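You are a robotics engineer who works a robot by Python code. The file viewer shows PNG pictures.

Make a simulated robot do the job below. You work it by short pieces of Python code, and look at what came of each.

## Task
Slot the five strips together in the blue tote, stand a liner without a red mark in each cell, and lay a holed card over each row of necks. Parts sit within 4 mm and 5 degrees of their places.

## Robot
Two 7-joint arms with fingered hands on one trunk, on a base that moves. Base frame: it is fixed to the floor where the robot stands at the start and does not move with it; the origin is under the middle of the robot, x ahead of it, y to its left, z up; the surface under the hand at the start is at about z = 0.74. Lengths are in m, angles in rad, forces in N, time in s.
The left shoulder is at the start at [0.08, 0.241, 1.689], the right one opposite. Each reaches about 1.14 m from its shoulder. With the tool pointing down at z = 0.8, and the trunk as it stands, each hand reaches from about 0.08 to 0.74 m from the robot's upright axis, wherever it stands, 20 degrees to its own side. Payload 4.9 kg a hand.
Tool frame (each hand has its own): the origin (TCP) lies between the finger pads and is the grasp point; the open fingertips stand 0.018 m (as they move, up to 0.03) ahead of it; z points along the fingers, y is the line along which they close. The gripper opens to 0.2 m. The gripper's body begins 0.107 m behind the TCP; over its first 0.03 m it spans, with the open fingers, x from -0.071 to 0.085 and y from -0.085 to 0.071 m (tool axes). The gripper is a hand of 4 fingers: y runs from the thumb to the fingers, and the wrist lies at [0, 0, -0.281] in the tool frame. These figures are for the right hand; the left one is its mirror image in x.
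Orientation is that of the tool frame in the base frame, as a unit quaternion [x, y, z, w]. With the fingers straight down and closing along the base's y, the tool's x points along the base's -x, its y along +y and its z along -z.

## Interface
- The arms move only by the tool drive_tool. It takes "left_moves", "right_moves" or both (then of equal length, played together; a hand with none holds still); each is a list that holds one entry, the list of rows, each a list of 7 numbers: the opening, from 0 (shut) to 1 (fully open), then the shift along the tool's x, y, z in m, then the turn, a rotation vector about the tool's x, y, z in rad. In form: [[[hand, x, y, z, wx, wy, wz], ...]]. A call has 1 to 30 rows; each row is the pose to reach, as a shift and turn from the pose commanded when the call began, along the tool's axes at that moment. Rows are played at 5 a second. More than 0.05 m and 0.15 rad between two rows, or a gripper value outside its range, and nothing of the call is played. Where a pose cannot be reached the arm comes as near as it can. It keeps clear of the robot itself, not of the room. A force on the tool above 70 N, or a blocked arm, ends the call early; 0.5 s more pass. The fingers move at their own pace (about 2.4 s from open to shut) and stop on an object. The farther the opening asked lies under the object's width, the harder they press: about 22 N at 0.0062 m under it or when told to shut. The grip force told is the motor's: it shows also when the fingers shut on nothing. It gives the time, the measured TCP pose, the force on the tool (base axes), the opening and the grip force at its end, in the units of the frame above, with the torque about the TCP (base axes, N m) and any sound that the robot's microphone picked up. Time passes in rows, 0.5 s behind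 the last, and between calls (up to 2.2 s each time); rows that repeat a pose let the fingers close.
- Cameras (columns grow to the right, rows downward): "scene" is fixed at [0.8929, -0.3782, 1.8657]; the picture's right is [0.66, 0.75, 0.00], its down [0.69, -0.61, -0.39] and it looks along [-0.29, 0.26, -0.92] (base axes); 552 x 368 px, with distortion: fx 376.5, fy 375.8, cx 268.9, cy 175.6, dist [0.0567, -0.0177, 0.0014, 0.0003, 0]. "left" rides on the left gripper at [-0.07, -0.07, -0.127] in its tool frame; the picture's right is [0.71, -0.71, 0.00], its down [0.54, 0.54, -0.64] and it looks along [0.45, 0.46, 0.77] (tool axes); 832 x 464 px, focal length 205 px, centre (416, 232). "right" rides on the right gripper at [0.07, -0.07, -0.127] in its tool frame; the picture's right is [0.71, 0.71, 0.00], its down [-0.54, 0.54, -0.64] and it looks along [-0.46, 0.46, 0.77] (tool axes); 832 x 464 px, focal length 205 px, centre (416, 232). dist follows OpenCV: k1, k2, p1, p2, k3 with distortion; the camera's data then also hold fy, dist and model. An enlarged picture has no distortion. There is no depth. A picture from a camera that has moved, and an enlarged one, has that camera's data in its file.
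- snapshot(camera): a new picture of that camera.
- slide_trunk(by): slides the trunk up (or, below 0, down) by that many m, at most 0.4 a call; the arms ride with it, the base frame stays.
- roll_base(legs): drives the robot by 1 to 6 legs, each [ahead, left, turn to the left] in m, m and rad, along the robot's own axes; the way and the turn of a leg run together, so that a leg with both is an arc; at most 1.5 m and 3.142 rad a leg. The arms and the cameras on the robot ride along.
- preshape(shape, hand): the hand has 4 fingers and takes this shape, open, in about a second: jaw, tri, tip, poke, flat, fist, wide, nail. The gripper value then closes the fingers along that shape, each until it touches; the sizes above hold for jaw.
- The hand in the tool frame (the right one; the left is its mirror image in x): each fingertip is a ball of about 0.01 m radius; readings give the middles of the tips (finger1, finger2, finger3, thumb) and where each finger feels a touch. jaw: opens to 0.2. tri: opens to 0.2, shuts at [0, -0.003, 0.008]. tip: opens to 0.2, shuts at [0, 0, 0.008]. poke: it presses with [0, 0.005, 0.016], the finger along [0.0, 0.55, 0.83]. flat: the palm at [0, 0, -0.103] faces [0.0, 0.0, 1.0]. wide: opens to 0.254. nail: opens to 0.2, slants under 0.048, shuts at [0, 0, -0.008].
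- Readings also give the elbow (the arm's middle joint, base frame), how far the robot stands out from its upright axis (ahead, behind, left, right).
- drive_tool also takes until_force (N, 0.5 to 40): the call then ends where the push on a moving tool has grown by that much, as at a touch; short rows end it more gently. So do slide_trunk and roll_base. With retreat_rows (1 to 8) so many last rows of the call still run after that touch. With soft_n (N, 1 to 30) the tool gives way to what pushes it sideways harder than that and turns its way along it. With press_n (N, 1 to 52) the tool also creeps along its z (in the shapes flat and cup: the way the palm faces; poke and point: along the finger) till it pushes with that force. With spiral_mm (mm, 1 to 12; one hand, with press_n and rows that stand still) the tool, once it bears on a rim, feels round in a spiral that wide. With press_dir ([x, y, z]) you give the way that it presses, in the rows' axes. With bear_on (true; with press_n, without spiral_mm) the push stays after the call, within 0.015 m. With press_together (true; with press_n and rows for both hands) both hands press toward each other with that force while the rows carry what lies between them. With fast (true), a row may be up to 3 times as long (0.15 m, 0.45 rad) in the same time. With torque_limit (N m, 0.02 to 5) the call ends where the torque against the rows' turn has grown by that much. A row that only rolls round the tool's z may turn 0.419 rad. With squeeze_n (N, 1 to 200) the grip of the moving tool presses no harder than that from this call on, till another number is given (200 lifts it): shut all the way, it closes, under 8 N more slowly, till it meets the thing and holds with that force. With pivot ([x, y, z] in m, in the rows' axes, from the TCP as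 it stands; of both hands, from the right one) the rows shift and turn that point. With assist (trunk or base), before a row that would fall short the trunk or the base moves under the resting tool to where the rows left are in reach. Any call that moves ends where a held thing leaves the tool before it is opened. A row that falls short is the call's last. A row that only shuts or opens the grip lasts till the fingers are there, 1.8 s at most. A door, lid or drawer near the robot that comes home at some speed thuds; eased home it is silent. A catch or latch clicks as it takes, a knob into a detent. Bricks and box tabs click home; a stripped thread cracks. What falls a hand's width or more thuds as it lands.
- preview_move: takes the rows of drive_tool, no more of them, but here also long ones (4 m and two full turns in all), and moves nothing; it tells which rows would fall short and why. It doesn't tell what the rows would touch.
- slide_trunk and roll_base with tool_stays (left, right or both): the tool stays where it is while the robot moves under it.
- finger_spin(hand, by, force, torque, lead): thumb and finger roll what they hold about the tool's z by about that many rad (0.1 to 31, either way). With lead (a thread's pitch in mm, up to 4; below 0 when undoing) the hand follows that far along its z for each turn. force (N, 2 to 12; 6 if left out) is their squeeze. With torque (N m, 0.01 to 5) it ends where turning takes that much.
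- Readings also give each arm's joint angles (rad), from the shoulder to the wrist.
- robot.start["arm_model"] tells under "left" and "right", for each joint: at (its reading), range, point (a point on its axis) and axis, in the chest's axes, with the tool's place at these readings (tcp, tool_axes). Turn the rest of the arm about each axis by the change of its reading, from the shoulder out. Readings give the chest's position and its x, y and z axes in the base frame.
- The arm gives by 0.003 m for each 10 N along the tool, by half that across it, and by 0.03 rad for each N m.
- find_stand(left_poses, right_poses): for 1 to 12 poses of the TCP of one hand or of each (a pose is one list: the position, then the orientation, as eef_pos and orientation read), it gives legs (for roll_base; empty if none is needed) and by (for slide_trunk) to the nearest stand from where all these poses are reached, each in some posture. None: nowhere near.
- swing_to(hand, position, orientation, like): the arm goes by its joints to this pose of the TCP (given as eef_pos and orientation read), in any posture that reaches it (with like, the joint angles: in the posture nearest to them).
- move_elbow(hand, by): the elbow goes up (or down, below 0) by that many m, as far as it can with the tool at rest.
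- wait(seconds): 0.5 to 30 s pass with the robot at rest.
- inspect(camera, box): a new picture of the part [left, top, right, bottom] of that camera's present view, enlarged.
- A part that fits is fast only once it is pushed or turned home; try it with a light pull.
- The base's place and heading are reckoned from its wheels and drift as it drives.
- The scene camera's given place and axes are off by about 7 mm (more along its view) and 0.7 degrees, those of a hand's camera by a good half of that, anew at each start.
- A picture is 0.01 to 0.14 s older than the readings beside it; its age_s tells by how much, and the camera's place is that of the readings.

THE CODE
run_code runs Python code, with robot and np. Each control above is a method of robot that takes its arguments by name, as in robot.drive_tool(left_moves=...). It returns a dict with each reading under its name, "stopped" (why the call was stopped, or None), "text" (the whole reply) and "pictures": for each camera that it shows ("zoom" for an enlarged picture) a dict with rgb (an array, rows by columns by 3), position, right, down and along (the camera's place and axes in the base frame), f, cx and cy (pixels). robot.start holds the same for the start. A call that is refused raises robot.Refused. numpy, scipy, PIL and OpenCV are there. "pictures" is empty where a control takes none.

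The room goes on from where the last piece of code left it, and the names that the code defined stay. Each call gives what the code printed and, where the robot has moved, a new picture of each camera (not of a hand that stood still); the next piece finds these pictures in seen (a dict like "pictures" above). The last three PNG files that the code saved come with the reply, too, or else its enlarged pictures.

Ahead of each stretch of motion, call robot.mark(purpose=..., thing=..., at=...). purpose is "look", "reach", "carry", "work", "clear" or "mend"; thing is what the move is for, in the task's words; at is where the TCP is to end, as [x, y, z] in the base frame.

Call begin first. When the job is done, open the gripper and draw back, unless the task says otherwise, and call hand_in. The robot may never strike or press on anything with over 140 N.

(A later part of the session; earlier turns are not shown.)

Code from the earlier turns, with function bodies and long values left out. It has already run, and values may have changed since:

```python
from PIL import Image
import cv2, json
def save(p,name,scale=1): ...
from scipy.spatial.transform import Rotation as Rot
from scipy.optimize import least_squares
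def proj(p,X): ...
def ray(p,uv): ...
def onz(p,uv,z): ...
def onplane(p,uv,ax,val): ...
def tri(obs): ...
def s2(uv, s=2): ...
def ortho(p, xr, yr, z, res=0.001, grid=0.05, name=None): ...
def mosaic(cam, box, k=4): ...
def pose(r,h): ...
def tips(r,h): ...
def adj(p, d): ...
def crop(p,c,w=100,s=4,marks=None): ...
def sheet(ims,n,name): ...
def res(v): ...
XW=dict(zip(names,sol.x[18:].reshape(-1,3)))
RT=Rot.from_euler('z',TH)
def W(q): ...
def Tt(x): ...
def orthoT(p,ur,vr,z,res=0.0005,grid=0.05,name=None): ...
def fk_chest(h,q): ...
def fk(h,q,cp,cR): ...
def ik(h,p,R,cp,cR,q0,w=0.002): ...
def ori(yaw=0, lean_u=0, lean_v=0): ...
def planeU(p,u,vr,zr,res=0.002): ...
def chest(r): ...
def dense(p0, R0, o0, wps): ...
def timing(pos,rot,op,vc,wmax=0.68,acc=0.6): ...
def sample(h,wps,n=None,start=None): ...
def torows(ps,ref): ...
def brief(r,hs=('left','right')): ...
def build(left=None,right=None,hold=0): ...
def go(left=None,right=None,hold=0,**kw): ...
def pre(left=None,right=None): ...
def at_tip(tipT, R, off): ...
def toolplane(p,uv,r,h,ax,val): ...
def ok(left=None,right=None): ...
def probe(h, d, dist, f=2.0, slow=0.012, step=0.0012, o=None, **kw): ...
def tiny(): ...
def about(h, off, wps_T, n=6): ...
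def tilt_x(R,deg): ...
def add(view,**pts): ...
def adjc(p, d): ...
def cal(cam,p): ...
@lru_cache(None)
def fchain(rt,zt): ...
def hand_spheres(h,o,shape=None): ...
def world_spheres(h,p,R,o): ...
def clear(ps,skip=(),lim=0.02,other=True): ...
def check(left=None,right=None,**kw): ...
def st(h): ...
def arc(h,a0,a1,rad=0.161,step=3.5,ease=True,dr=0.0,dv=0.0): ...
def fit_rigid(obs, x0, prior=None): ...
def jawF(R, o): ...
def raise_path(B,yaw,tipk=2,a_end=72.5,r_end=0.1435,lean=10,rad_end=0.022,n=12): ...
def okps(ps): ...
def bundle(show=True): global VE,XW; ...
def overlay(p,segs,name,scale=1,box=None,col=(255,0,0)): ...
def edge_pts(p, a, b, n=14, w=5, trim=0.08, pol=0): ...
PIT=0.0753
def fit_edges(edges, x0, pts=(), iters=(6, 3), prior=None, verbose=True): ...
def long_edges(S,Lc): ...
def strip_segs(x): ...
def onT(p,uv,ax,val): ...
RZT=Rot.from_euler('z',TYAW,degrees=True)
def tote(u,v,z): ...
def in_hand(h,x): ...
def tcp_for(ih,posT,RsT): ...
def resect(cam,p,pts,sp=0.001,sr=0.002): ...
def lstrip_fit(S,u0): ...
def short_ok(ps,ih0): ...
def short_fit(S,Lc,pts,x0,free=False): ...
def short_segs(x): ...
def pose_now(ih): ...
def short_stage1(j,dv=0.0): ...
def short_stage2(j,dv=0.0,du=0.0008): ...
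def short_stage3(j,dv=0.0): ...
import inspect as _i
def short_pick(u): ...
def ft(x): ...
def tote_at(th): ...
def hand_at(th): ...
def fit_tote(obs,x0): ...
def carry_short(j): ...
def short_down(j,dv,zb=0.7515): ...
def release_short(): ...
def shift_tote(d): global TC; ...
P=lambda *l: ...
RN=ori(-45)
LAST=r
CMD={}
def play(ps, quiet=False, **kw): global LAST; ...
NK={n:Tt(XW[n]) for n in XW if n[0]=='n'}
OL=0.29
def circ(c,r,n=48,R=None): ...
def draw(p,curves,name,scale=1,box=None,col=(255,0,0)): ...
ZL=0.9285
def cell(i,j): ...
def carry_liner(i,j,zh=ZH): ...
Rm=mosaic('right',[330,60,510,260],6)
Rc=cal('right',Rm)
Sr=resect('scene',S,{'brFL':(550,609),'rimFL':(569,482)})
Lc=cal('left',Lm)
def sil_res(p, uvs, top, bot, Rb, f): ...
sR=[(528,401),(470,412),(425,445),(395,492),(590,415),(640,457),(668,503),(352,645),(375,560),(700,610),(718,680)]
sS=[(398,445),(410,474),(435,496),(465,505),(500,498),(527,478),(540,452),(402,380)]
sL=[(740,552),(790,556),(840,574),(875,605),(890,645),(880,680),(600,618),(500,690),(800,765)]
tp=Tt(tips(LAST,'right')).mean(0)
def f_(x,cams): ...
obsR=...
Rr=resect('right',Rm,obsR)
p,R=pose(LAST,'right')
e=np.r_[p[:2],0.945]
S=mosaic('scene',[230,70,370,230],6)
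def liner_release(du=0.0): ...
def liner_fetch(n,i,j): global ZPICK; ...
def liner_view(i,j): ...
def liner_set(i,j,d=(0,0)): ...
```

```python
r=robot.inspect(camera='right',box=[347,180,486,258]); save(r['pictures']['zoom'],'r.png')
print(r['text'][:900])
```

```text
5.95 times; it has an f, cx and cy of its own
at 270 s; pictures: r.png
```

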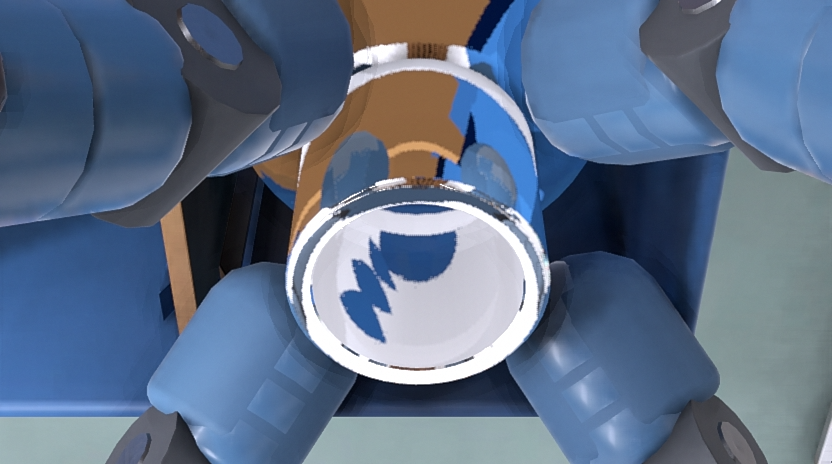

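```python
print(liner_fetch('n30',0,3))
S=mosaic('scene',[260,110,340,190],6); Sc=cal('scene',S)
draw(Sc,[circ(np.r_[cell(1,3),0.9288],0.017)],'s.png',scale=2)
```

```text
err mm [ 0.3  2.3 -0.8]
  > right joints allow a turn about the tool's z of: [3.84, -2.618]
  > stops so far: 1, the hardest at 75 N
R t=274.6 T=[ 0.1419 -0.2612  0.9277] yaw=-44.90 lean(u,v)=(-0.05,-0.10) F=[-0.5  0.4 -0.4] w=0.0574 g=0.0 elb=[-0.25 -0.37  1.33] q6=-1.32 q7=-0.44
grip 0.0287 0.0 tips [-0.0001 -0.0002  0.0089] z 0.927
   err mm [-0.6 -1.4  1. ]
  > right joints allow a turn about the tool's z of: [2.618, -3.665]
  > stops so far: 1, the hardest at 75 N
R t=279.6 T=[0.0034 0.1115 1.126 ] yaw=-44.90 lean(u,v)=(0.00,0.00) F=[-0.3 -0.2 -1.4] w=0.0281 g=9.6 elb=[-0.14 -0.28  1.37] q6=-1.71 q7=0.53
neck - cell mm [-0.9 -1.9]
True
at 280 s; pictures: scene, right, v.png, s.png
```

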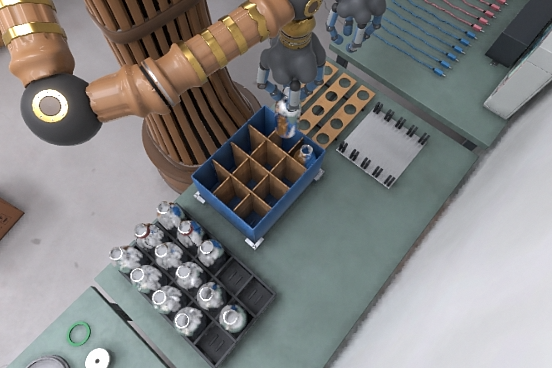

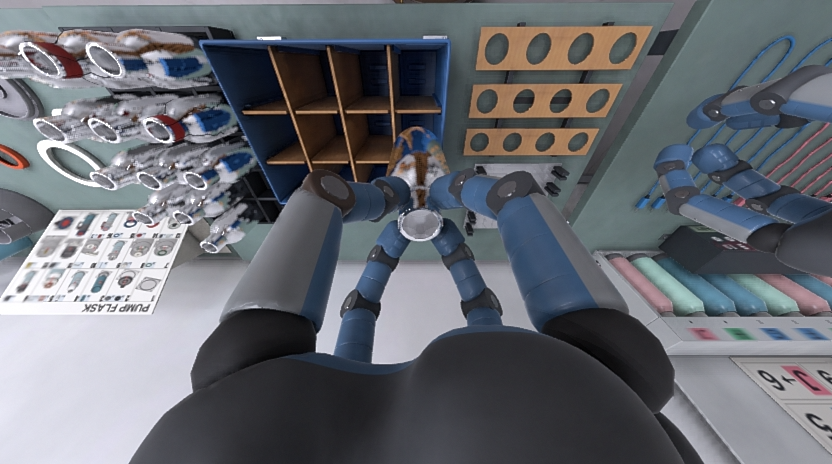

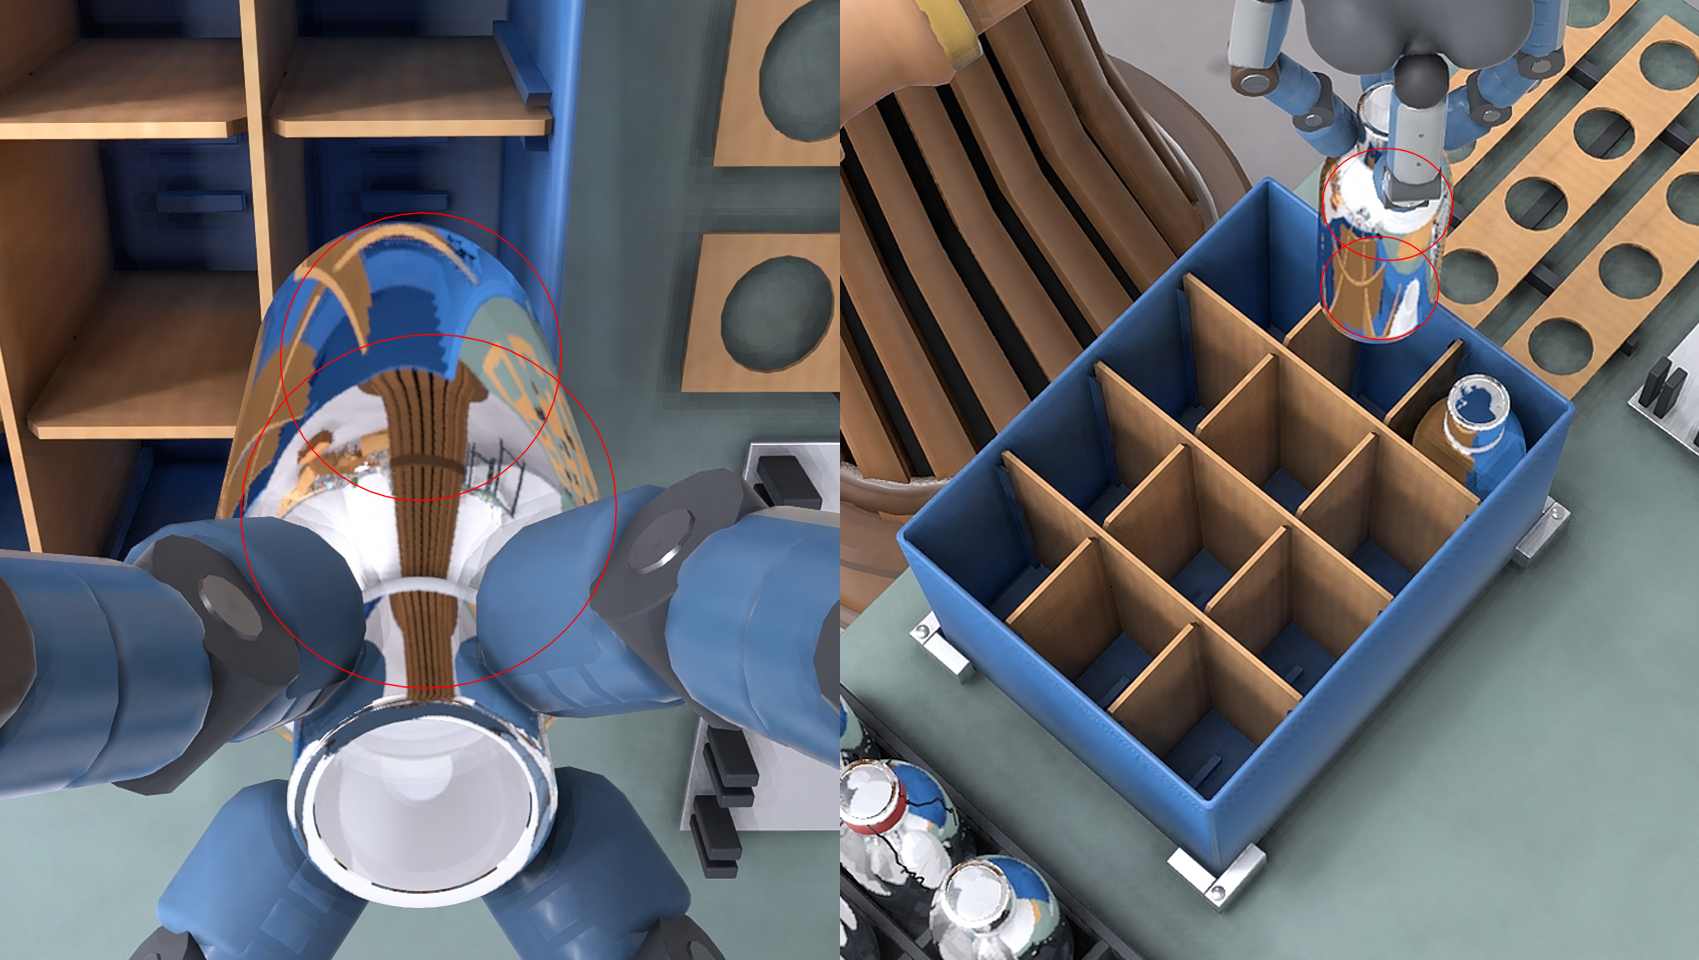

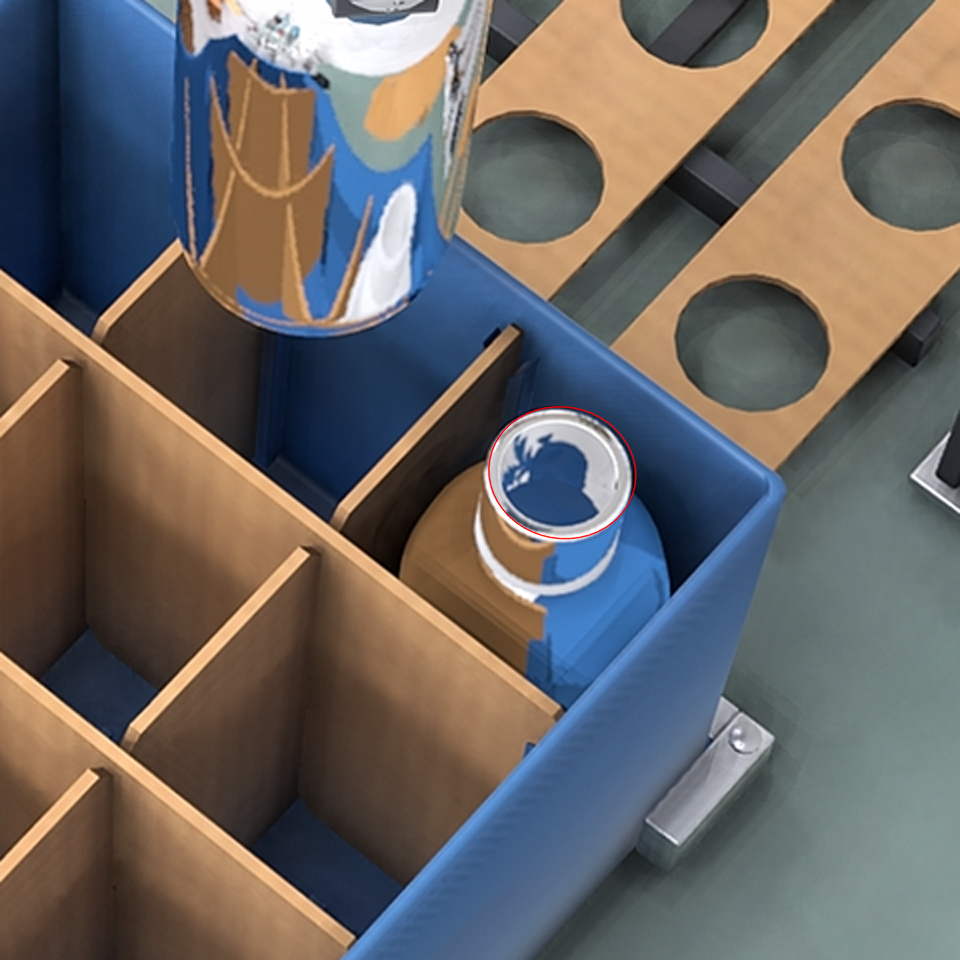

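```python
def liner_hull(p,top,bot):
    ax=(top-bot)/np.linalg.norm(top-bot); Ra=Rot.align_vectors([ax],[[0,0,1]])[0]
    Q=np.vstack([circ(bot+ax*(0.0227*(1-np.cos(a_))),0.0099+0.0227*np.sin(a_),72,Ra) for a_ in np.linspace(0.7,np.pi/2,8)]+[circ(bot+ax*0.105,0.0326,72,Ra)])
    uv=proj(p,W(Q)).astype(np.float32); H=cv2.convexHull(uv)[:,0]; H=np.vstack([H,H[:1]])
    s_=np.r_[0,np.cumsum(np.linalg.norm(np.diff(H,axis=0),axis=1))]; t_=np.linspace(0,s_[-1],160,endpoint=False)
    P_=np.c_[np.interp(t_,s_,H[:,0]),np.interp(t_,s_,H[:,1])]; d=np.roll(P_,-1,0)-np.roll(P_,1,0); d/=np.linalg.norm(d,axis=1)[:,None]
    return P_,np.c_[-d[:,1],d[:,0]]
def foot_fit(p,top,keep,bias=(0,0)):
    im=cv2.GaussianBlur(p['rgb'].astype(np.float32),(0,0),1.0); top=top+np.r_[bias,0]
    def sc(d):
        P_,N_=liner_hull(p,top,top+np.r_[d,-0.1673]); m=keep(P_); P_,N_=P_[m],N_[m]
        g=lambda q: cv2.remap(im,q[None,:,0].astype(np.float32),q[None,:,1].astype(np.float32),cv2.INTER_LINEAR)[0]
        return np.mean(np.minimum(np.linalg.norm(g(P_+1.6*N_)-g(P_-1.6*N_),axis=1),30))
    G=[(a_,b_) for a_ in np.arange(-0.007,0.0071,0.0005) for b_ in np.arange(-0.007,0.0071,0.0005)]
    v=np.array([sc(d) for d in G]); d=np.array(G[v.argmax()])
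    return d,v.max(),liner_hull(p,top,top+np.r_[d,-0.1673])[0]
def liner_view(i,j):
    global FOOT
    Rm=mosaic('right',[350,90,490,250],6); Rc=cal('right',Rm); S=mosaic('scene',[180,70,350,260],5); Sc=cal('scene',S)
    tp=Tt(tips(LAST,'right')).mean(0); c=cell(i,j)
    d1,s1,H1=foot_fit(Rc,tp,lambda P_:P_[:,1]<470,(0.0017,0.0017))
    y0=proj(Sc,W(tp-[0,0,0.11]))[0][1]
    d2,s2_,H2=foot_fit(Sc,tp,lambda P_:P_[:,1]>y0)
    FOOT=d1
    print('neck - cell mm',np.round((tp[:2]-c)*1000,1),'foot - neck: hand cam',d1*1000,round(s1,1),'scene',d2*1000,round(s2_,1))
    A=Rc['rgb'].copy(); B_=Sc['rgb'].copy()
    for im,H in ((A,H1),(B_,H2)):
        for q in H: cv2.circle(im,(int(round(q[0])),int(round(q[1]))),1,(255,0,0),-1)
    Image.fromarray(np.hstack([A[:950],B_[:950]])).save('v.png')
liner_view(0,3)
```

```text
neck - cell mm [-0.9 -1.9] foot - neck: hand cam [ 2.5 -3.5] 28.5 scene [ 1. -1.] 25.7
at 280 s; pictures: v.png
```

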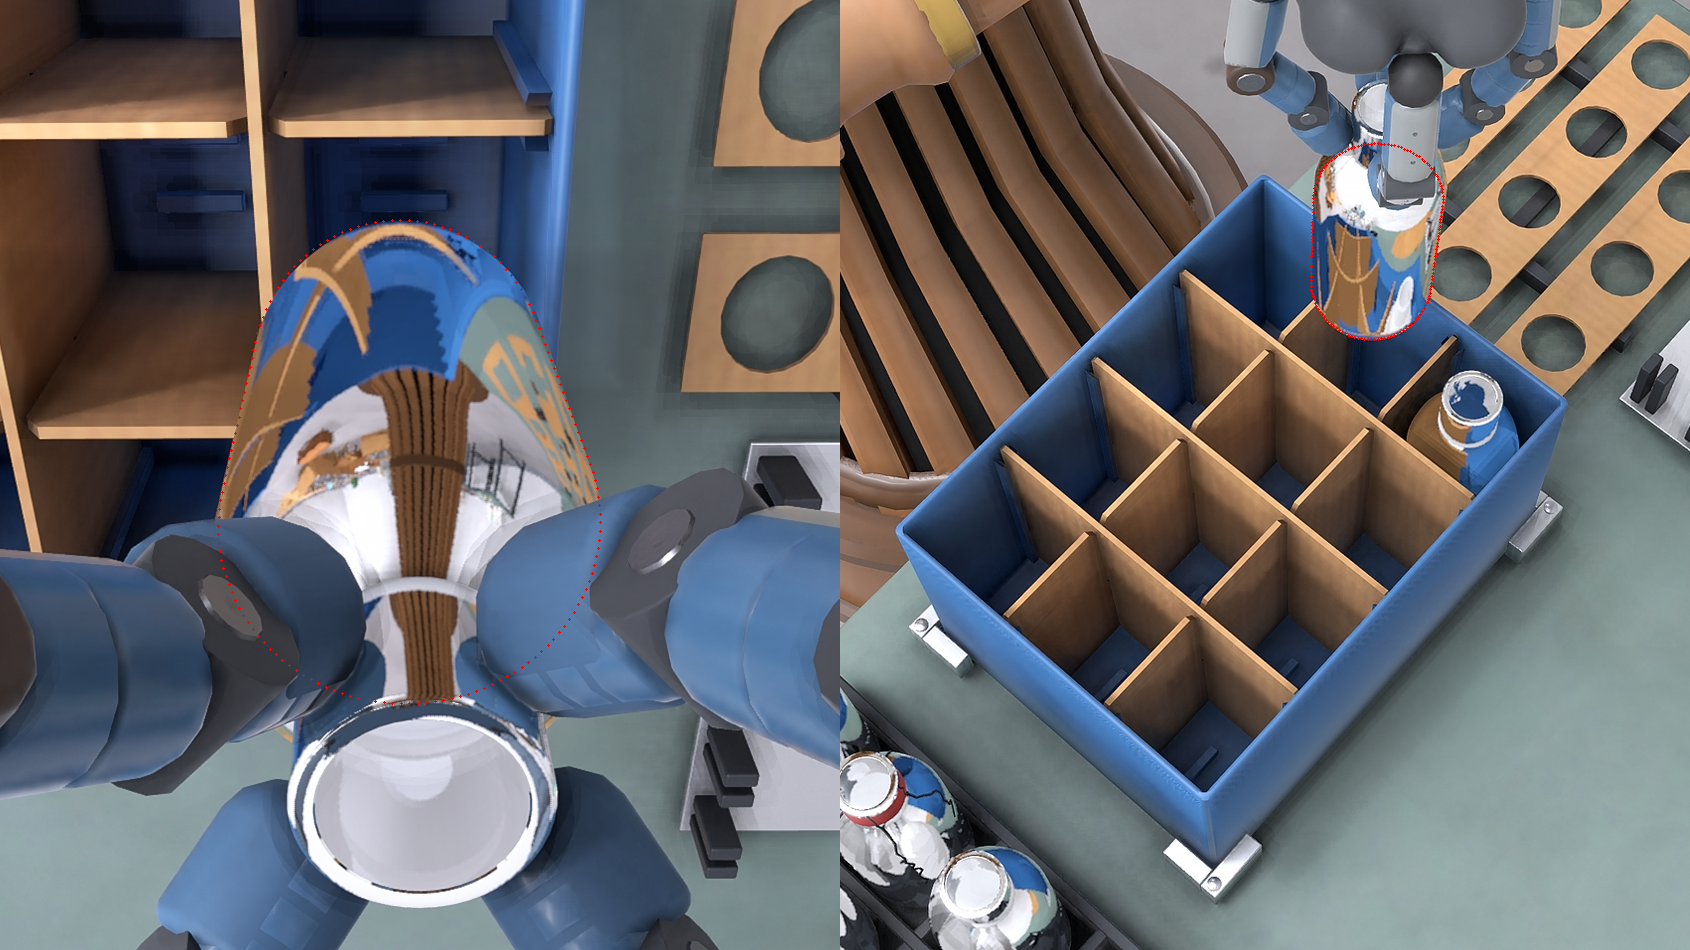

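```python
def liner_set(i,j,foot):
    p,R=pose(LAST,'right'); tw=tips(LAST,'right').mean(0)
    Rk=Rot.align_vectors([[0,0,-1]],[RT.apply(np.r_[foot,-0.1673])/np.linalg.norm(np.r_[foot,-0.1673])])[0]
    q=W(np.r_[cell(i,j),tw[2]])+Rk.apply(p-tw); Rq=Rk*R
    e=np.r_[q[:2],ZPICK-0.0018]
    r=go(right=[dict(p=q-[0,0,0.02],R=Rq,v=0.06),dict(p=q-[0,0,0.06],v=0.08),dict(p=e+[0,0,0.012],v=0.12),dict(p=e,v=0.02)])
    print('neck - cell mm',np.round((Tt(tips(r,'right')).mean(0)[:2]-cell(i,j))*1000,1))
    return not r['stopped'] and np.linalg.norm(r['right_ft_force'])<6
def liner_release():
    p,R=pose(LAST,'right'); robot.mark(purpose='clear',thing='liner',at=(p+[0,0,0.055]).tolist())
    global_R=CMD.get('right',R)
    r=play({'right':[(p,global_R,0.235)]},quiet=True)
    free=r['right_width']>0.043 and not r.get('right_touch'); print('released',free,r['right_width'],r.get('right_touch'))
    return free
def liner_fetch(n,i,j):
    global ZPICK
    p,R=pose(LAST,'right'); g=W(np.r_[NK[n][:2]+[0.001,0],ZL])
    wp=[dict(p=p+[0,0,0.02],v=0.08),dict(p=np.r_[p[:2],0.985],b=0.02),dict(p=np.r_[g[:2],0.99],R=RN,b=0.02),dict(p=g+[0,0,0.024],v=0.1),dict(p=g,v=0.07)]
    if not ok(right=wp): return False
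    ps=build(right=wp)['right']; ps=[(a_,b_,0.235 if k<3 else OL) for k,(a_,b_,c_) in enumerate(ps)]
    robot.mark(purpose='reach',thing='liner',at=g.tolist())
    r=play({'right':ps})
    if r['stopped'] or r.get('right_touch') or np.linalg.norm(pose(r,'right')[0]-g)>0.004: print('look first'); return False
    pm=pose(r,'right')[0]; q=g if np.linalg.norm((pm-g)[:2])>0.0015 else pm
    r=play({'right':[(q,CMD['right'],0.0)]*4},quiet=True,squeeze_n=10); ZPICK=pose(r,'right')[0][2]
    tc=r.get('right_touch') or [None]; print('grip',r['right_width'],r['right_grip_force'],'tips',np.round(np.mean(r['right_fingertips'],0),4),'z',ZPICK)
    if not(all(tc) and 0.026<r['right_width']<0.035): print('grip?',tc); return False
    wp=carry_liner(i,j)
    if not ok(right=wp): return False
    robot.mark(purpose='carry',thing='liner',at=W(np.r_[cell(i,j),ZL]).tolist())
    r=go(right=wp); liner_view(i,j); return not r['stopped']
if liner_set(0,3,[0.002,-0.0027]) and liner_release(): print(liner_fetch('n00',-1,3))
```

```text
err mm [1.6 0.1 1.4]
  > right joints allow a turn about the tool's z of: [3.142, -3.665]
  > stops so far: 1, the hardest at 75 N
R t=282.9 T=[0.006  0.1133 0.9266] yaw=-45.12 lean(u,v)=(0.52,-0.51) F=[0.1 0.8 2. ] w=0.0281 g=9.9 elb=[-0.19 -0.25  1.29] q6=-1.43 q7=0.39
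neck - cell mm [ 1.5 -0.2]
released False 0.0477 [None, [0.0062, 0.044, 0.0087], None, None]
at 285 s; pictures: scene, right
```

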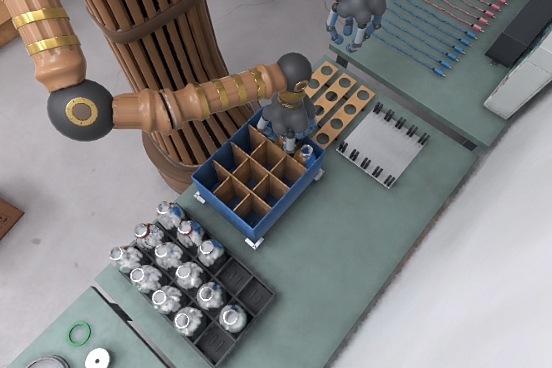

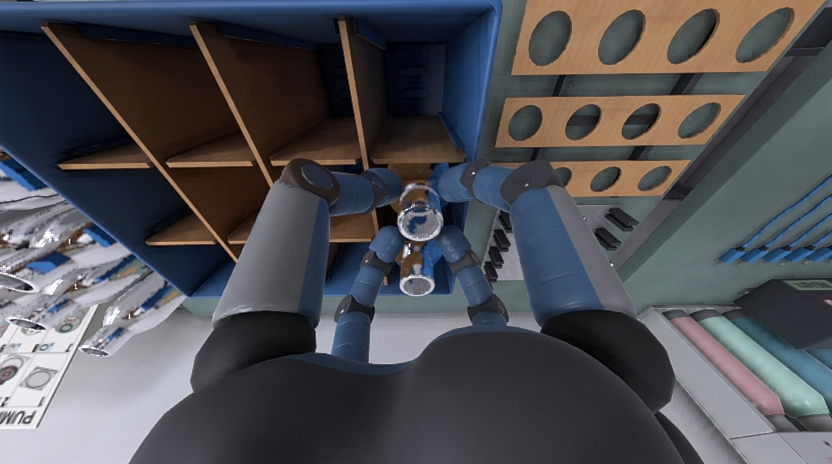

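```python
print(np.round(RT.inv().apply(LAST['right_ft_force']),1))
def liner_release():
    p,R=pose(LAST,'right'); robot.mark(purpose='clear',thing='liner',at=(p+[0,0,0.055]).tolist())
    r=play({'right':[(p,CMD.get('right',R),0.225)]},quiet=True)
    inner=[x for x in (r.get('right_touch') or []) if x and np.hypot(x[0],x[1])<0.032]
    free=r['right_width']>0.042 and not inner and np.linalg.norm(r['right_ft_force'])<5
    print('released',free,r['right_width'],r.get('right_touch'),r['right_ft_force'])
    return free
src=_i.getsource(liner_fetch).replace('0.235 if k<3','o0 if k<3').replace("    p,R=pose(LAST,'right'); g=","    o0=OPEN['right']; p,R=pose(LAST,'right'); g=")
exec(src)
print(liner_fetch('n00',-1,3))
```

```text
[-0.6 -0.7  0.3]
   err mm [-0.1  0.   1.6]
  > right joints allow a turn about the tool's z of: [3.84, -3.142]
  > stops so far: 1, the hardest at 75 N
R t=288.9 T=[-0.0923 -0.2635  0.9301] yaw=-45.27 lean(u,v)=(0.05,-0.15) F=[ 0.  -0.6  0.5] w=0.0591 g=0.1 elb=[-0.41 -0.47  1.38] q6=-1.21 q7=-0.11
grip 0.029 9.9 tips [-0.0002  0.0002  0.0084] z 0.9303
   err mm [ 0.2  0.4 -1.5]
  > right joints allow a turn about the tool's z of: [2.443, -3.84]
  > stops so far: 1, the hardest at 75 N
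R t=295.4 T=[-0.0711  0.1136  1.1235] yaw=-45.27 lean(u,v)=(0.05,-0.15) F=[-0.7 -0.5 -1.2] w=0.0282 g=10.0 elb=[-0.14 -0.3   1.4 ] q6=-1.63 q7=0.73
neck - cell mm [-0.2 -0.4] foot - neck: hand cam [ 1.5 -0.5] 27.1 scene [-0.   0.5] 28.8
True
at 295 s; pictures: scene, right, v.png
```

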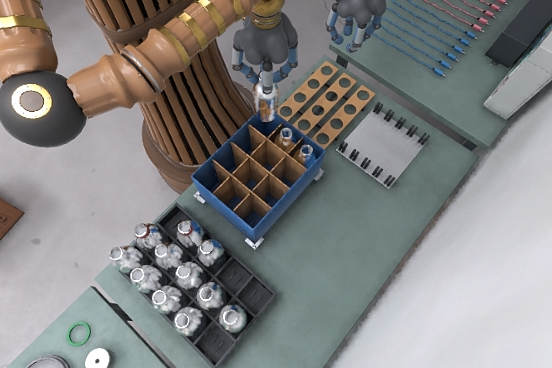

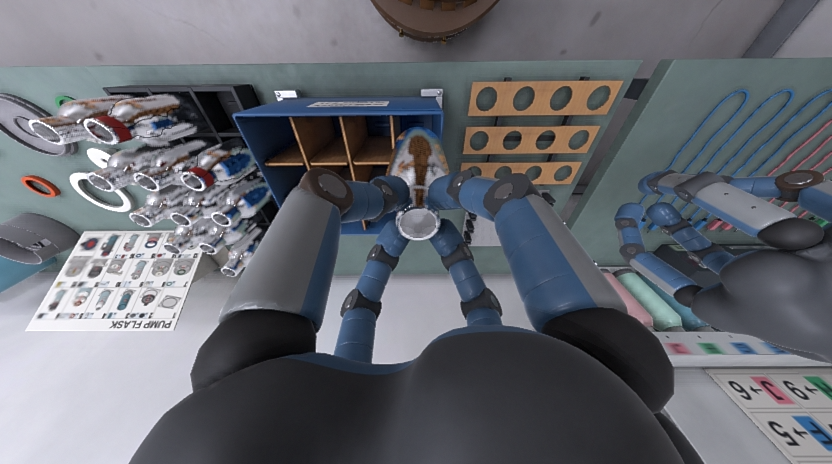

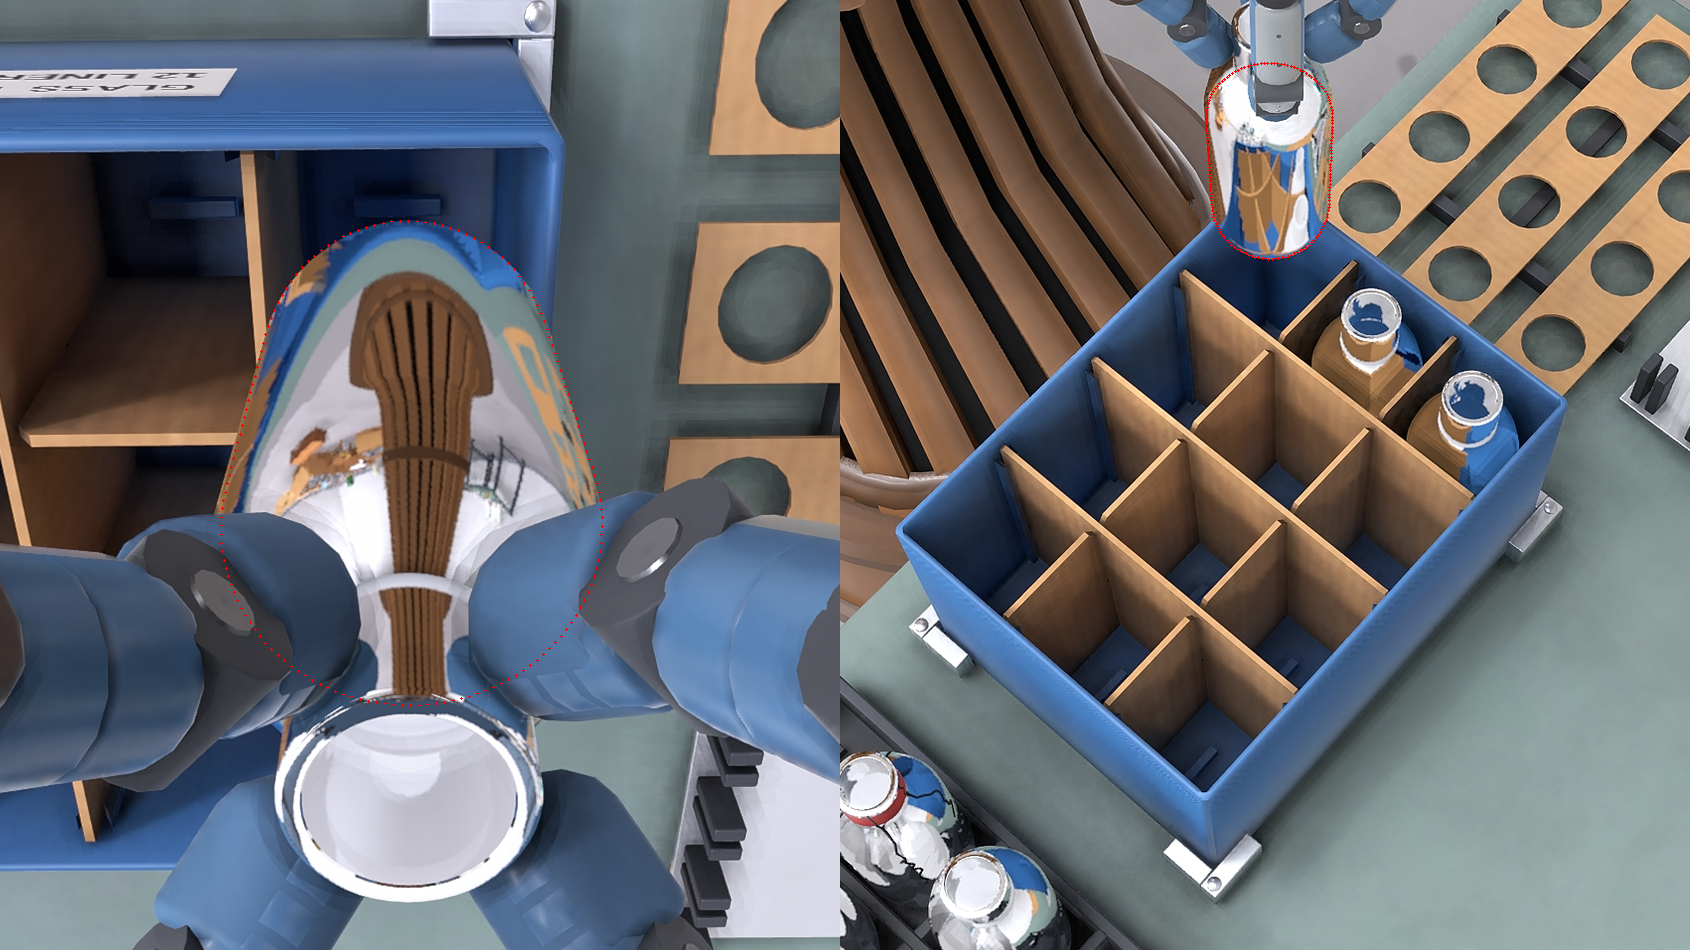

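```python
exec(_i.getsource(liner_set).replace('ZPICK-0.0018','ZPICK-0.0012'))
exec(_i.getsource(liner_view).replace('FOOT=d1','FOOT=(d1+d2)/2 if np.linalg.norm(d1-d2)<0.004 else None'))
if liner_set(-1,3,[0.0008,0.0]) and liner_release(): print(liner_fetch('n41',1,2))
```

```text
err mm [0.4 0.6 0.7]
  > right joints allow a turn about the tool's z of: [3.316, -4.014]
  > stops so far: 1, the hardest at 75 N
R t=298.3 T=[-0.0705  0.1146  0.9298] yaw=-45.12 lean(u,v)=(0.46,-0.36) F=[-0.4 -1.8 -1.1] w=0.0283 g=9.8 elb=[-0.17 -0.28  1.32] q6=-1.37 q7=0.61
neck - cell mm [0.4 0.6]
released True 0.0452 None [0.5, -0.3, 0.0]
   err mm [-0.5 -0.2 -0.9]
  > right joints allow a turn about the tool's z of: [3.665, -2.269]
  > stops so far: 1, the hardest at 75 N
R t=304.1 T=[ 0.2179 -0.3425  0.9276] yaw=-45.01 lean(u,v)=(0.31,0.10) F=[ 0.3 -0.1  0.9] w=0.0576 g=0.1 elb=[-0.16 -0.32  1.39] q6=-1.14 q7=-0.72
grip 0.0307 9.3 tips [0.0005 0.0002 0.0083] z 0.9271
   err mm [-0.8  2.7  1.8]
  > right joints allow a turn about the tool's z of: [2.967, -3.316]
  > stops so far: 1, the hardest at 75 N
R t=310.1 T=[0.0781 0.0399 1.1268] yaw=-45.01 lean(u,v)=(0.05,0.10) F=[ 1.4 -0.7 -2.1] w=0.0311 g=10.0 elb=[-0.12 -0.32  1.48] q6=-1.43 q7=0.39
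neck - cell mm [-1.3  2.7] foot - neck: hand cam [ 3.5 -1. ] 29.6 scene [2.5 1. ] 28.2
True
at 310 s; pictures: scene, right, v.png
```

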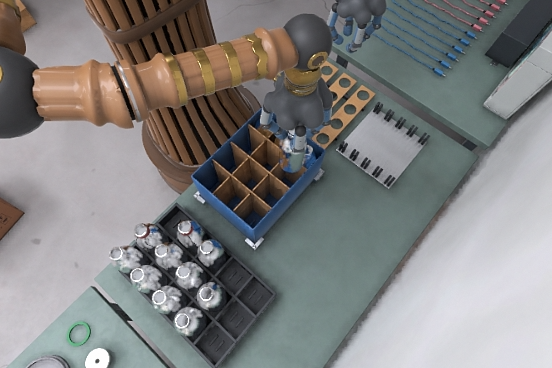

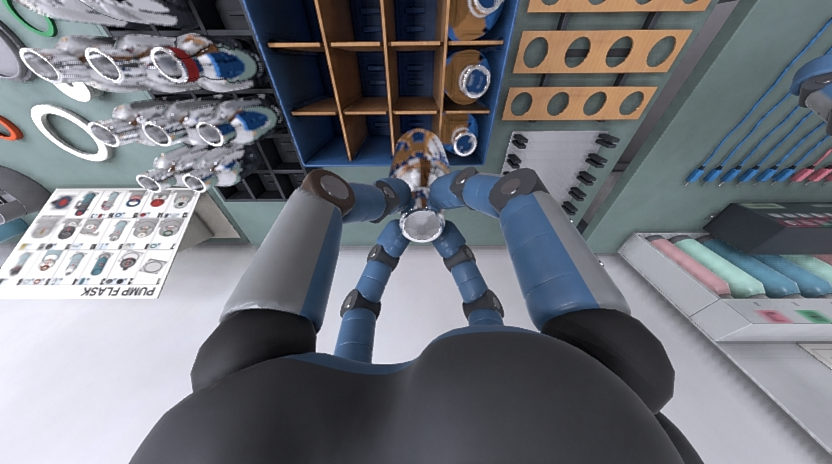

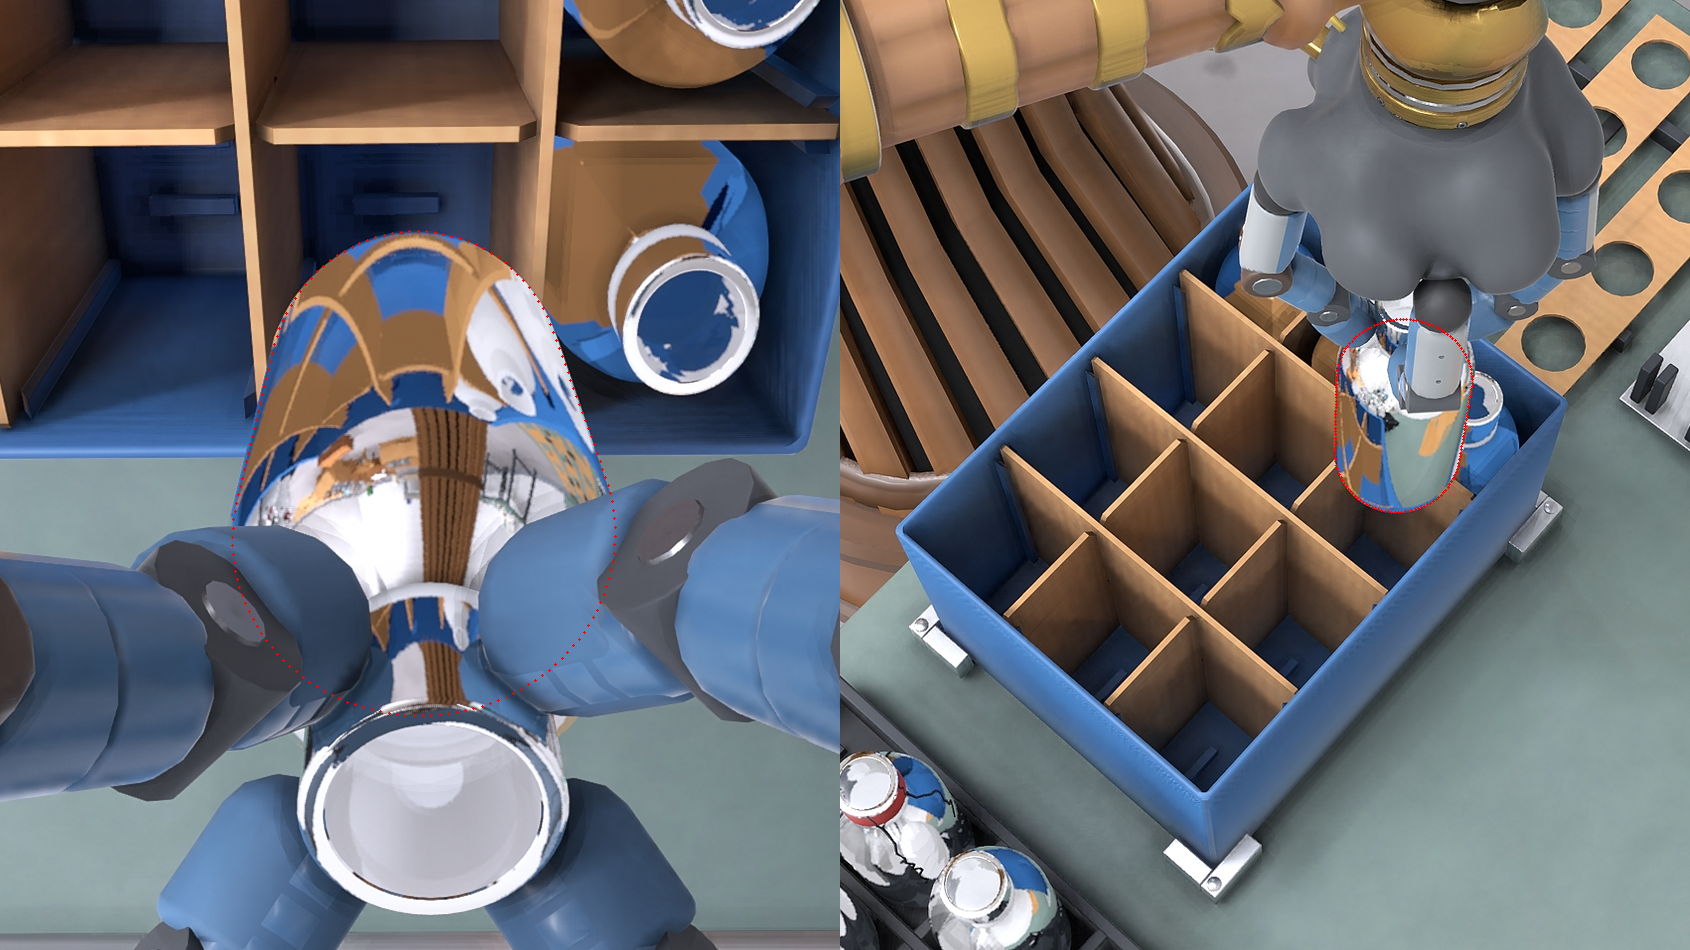

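```python
src_set='''def liner_set(i,j,foot):
    p,R=pose(LAST,'right'); tw=tips(LAST,'right').mean(0)
    Rk=Rot.align_vectors([[0,0,-1]],[RT.apply(np.r_[foot,-0.1673])/np.linalg.norm(np.r_[foot,-0.1673])])[0]
    q=W(np.r_[cell(i,j),tw[2]])+Rk.apply(p-tw); Rq=Rk*R
    e=np.r_[q[:2],ZPICK-0.0018]
    r=go(right=[dict(p=q-[0,0,0.02],R=Rq,v=0.06),dict(p=q-[0,0,0.06],v=0.08),dict(p=e+[0,0,0.012],v=0.12),dict(p=e,v=0.02)])
    print('neck - cell mm',np.round((Tt(tips(r,'right')).mean(0)[:2]-cell(i,j))*1000,1))
    return not r['stopped'] and np.linalg.norm(r['right_ft_force'])<6
'''
exec(src_set)
if liner_set(1,2,FOOT) and liner_release(): print(liner_fetch('n20',0,2))
```

```text
err mm [ 0.9 -1.2  0.6]
  > right joints allow a turn about the tool's z of: [3.316, -3.316]
  > stops so far: 1, the hardest at 75 N
R t=313.4 T=[0.0804 0.036  0.9259] yaw=-44.90 lean(u,v)=(0.92,0.06) F=[-0.8 -1.   3.2] w=0.0311 g=10.3 elb=[-0.14 -0.27  1.38] q6=-1.20 q7=0.28
neck - cell mm [ 1.2 -1. ]
released True 0.0457 None [1.0, 1.1, -0.2]
   err mm [ 0.   0.4 -1.8]
  > right joints allow a turn about the tool's z of: [3.84, -2.793]
  > stops so far: 1, the hardest at 75 N
R t=318.9 T=[ 0.0631 -0.2637  0.9267] yaw=-44.76 lean(u,v)=(0.20,0.16) F=[-0.1  0.7  0.1] w=0.0596 g=0.0 elb=[-0.26 -0.43  1.41] q6=-1.09 q7=-0.20
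grip 0.0307 10.1 tips [ 0.0006 -0.0004  0.0078] z 0.9264
   err mm [-0.7  0.2  0.2]
  > right joints allow a turn about the tool's z of: [2.793, -3.491]
  > stops so far: 1, the hardest at 75 N
R t=324.4 T=[0.003  0.0377 1.1252] yaw=-44.90 lean(u,v)=(0.16,-0.20) F=[-0.2  0.2 -2.2] w=0.0298 g=10.3 elb=[-0.14 -0.35  1.5 ] q6=-1.39 q7=0.54
neck - cell mm [-1.8 -0. ] foot - neck: hand cam [4. 1.] 28.7 scene [2. 3.] 29.6
True
at 324 s; pictures: scene, right, v.png
```

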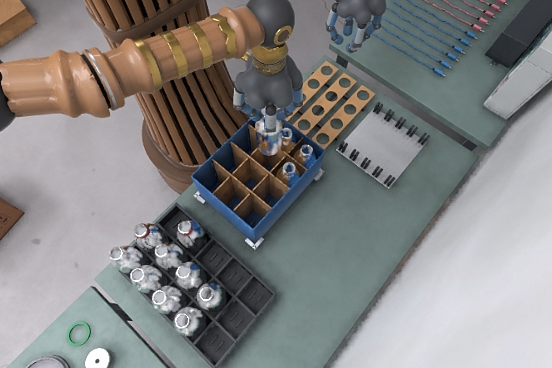

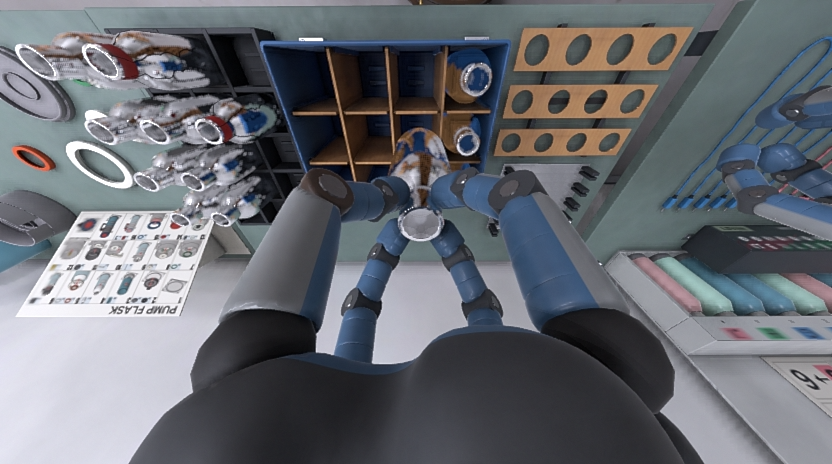

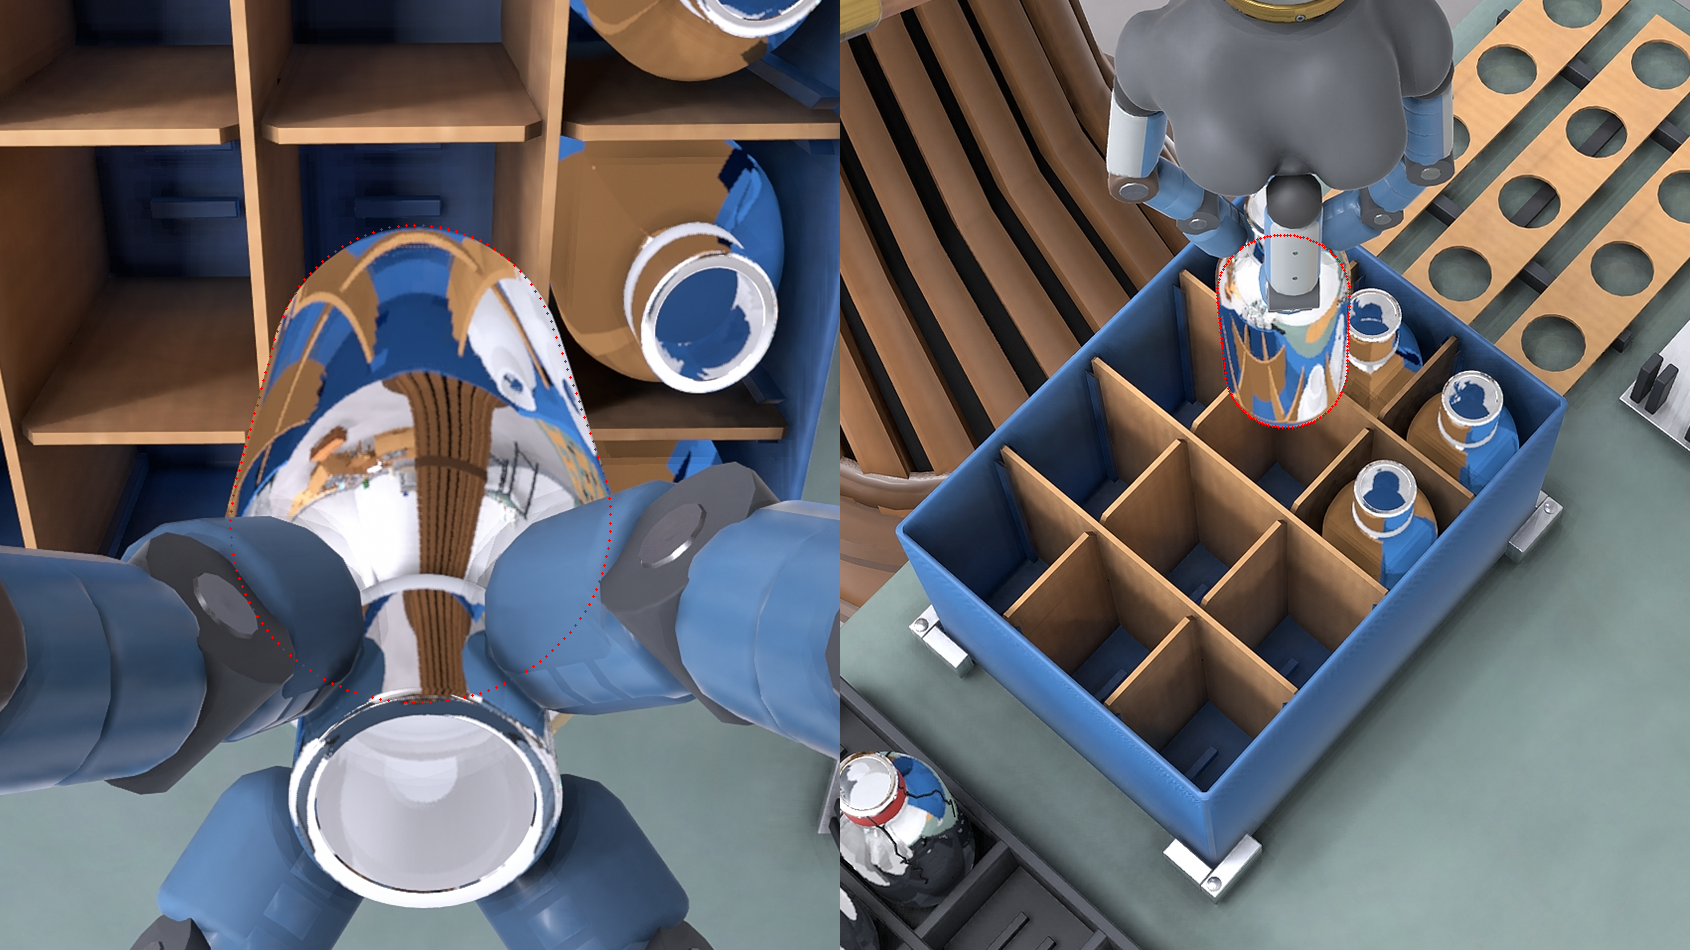

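```python
exec(src_set.replace("np.r_[cell(i,j),tw[2]]","np.r_[cell(i,j)+[-0.0007,0],tw[2]]").replace('ZPICK-0.0018','ZPICK-0.0015'))
for n in NK: NK[n]=NK[n]+[0.0008,0,0]
if liner_set(0,2,FOOT) and liner_release(): print(liner_fetch('n11',-1,2))
```

```text
err mm [1.5 0.1 0.5]
  > right joints allow a turn about the tool's z of: [3.316, -3.665]
  > stops so far: 1, the hardest at 75 N
R t=327.7 T=[0.0057 0.038  0.9254] yaw=-44.90 lean(u,v)=(1.12,0.47) F=[ 0.3  0.3 -0.5] w=0.0307 g=9.3 elb=[-0.15 -0.3   1.39] q6=-1.19 q7=0.46
neck - cell mm [1.1 0.3]
released True 0.045 None [-0.1, 0.8, -0.2]
   err mm [-0.8 -0.8  0.4]
  > right joints allow a turn about the tool's z of: [4.014, -2.793]
  > stops so far: 1, the hardest at 75 N
R t=333.7 T=[-0.0149 -0.3425  0.9289] yaw=-45.01 lean(u,v)=(0.25,0.26) F=[-0.2 -0.7 -0.4] w=0.0575 g=0.1 elb=[-0.32 -0.48  1.46] q6=-0.96 q7=-0.25
grip 0.0286 10.4 tips [-0.0004  0.0009  0.0081] z 0.9285
   err mm [0.3 0.9 1. ]
  > right joints allow a turn about the tool's z of: [2.618, -3.84]
  > stops so far: 1, the hardest at 75 N
R t=340.0 T=[-0.0713  0.0387  1.126 ] yaw=-45.01 lean(u,v)=(0.26,0.00) F=[-0.5 -0.5 -2. ] w=0.0294 g=10.1 elb=[-0.14 -0.36  1.53] q6=-1.30 q7=0.73
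neck - cell mm [1.2 1.1] foot - neck: hand cam [ 0.5 -0. ] 29.7 scene [-1.  1.] 28.8
True
at 340 s; pictures: scene, right, v.png
```

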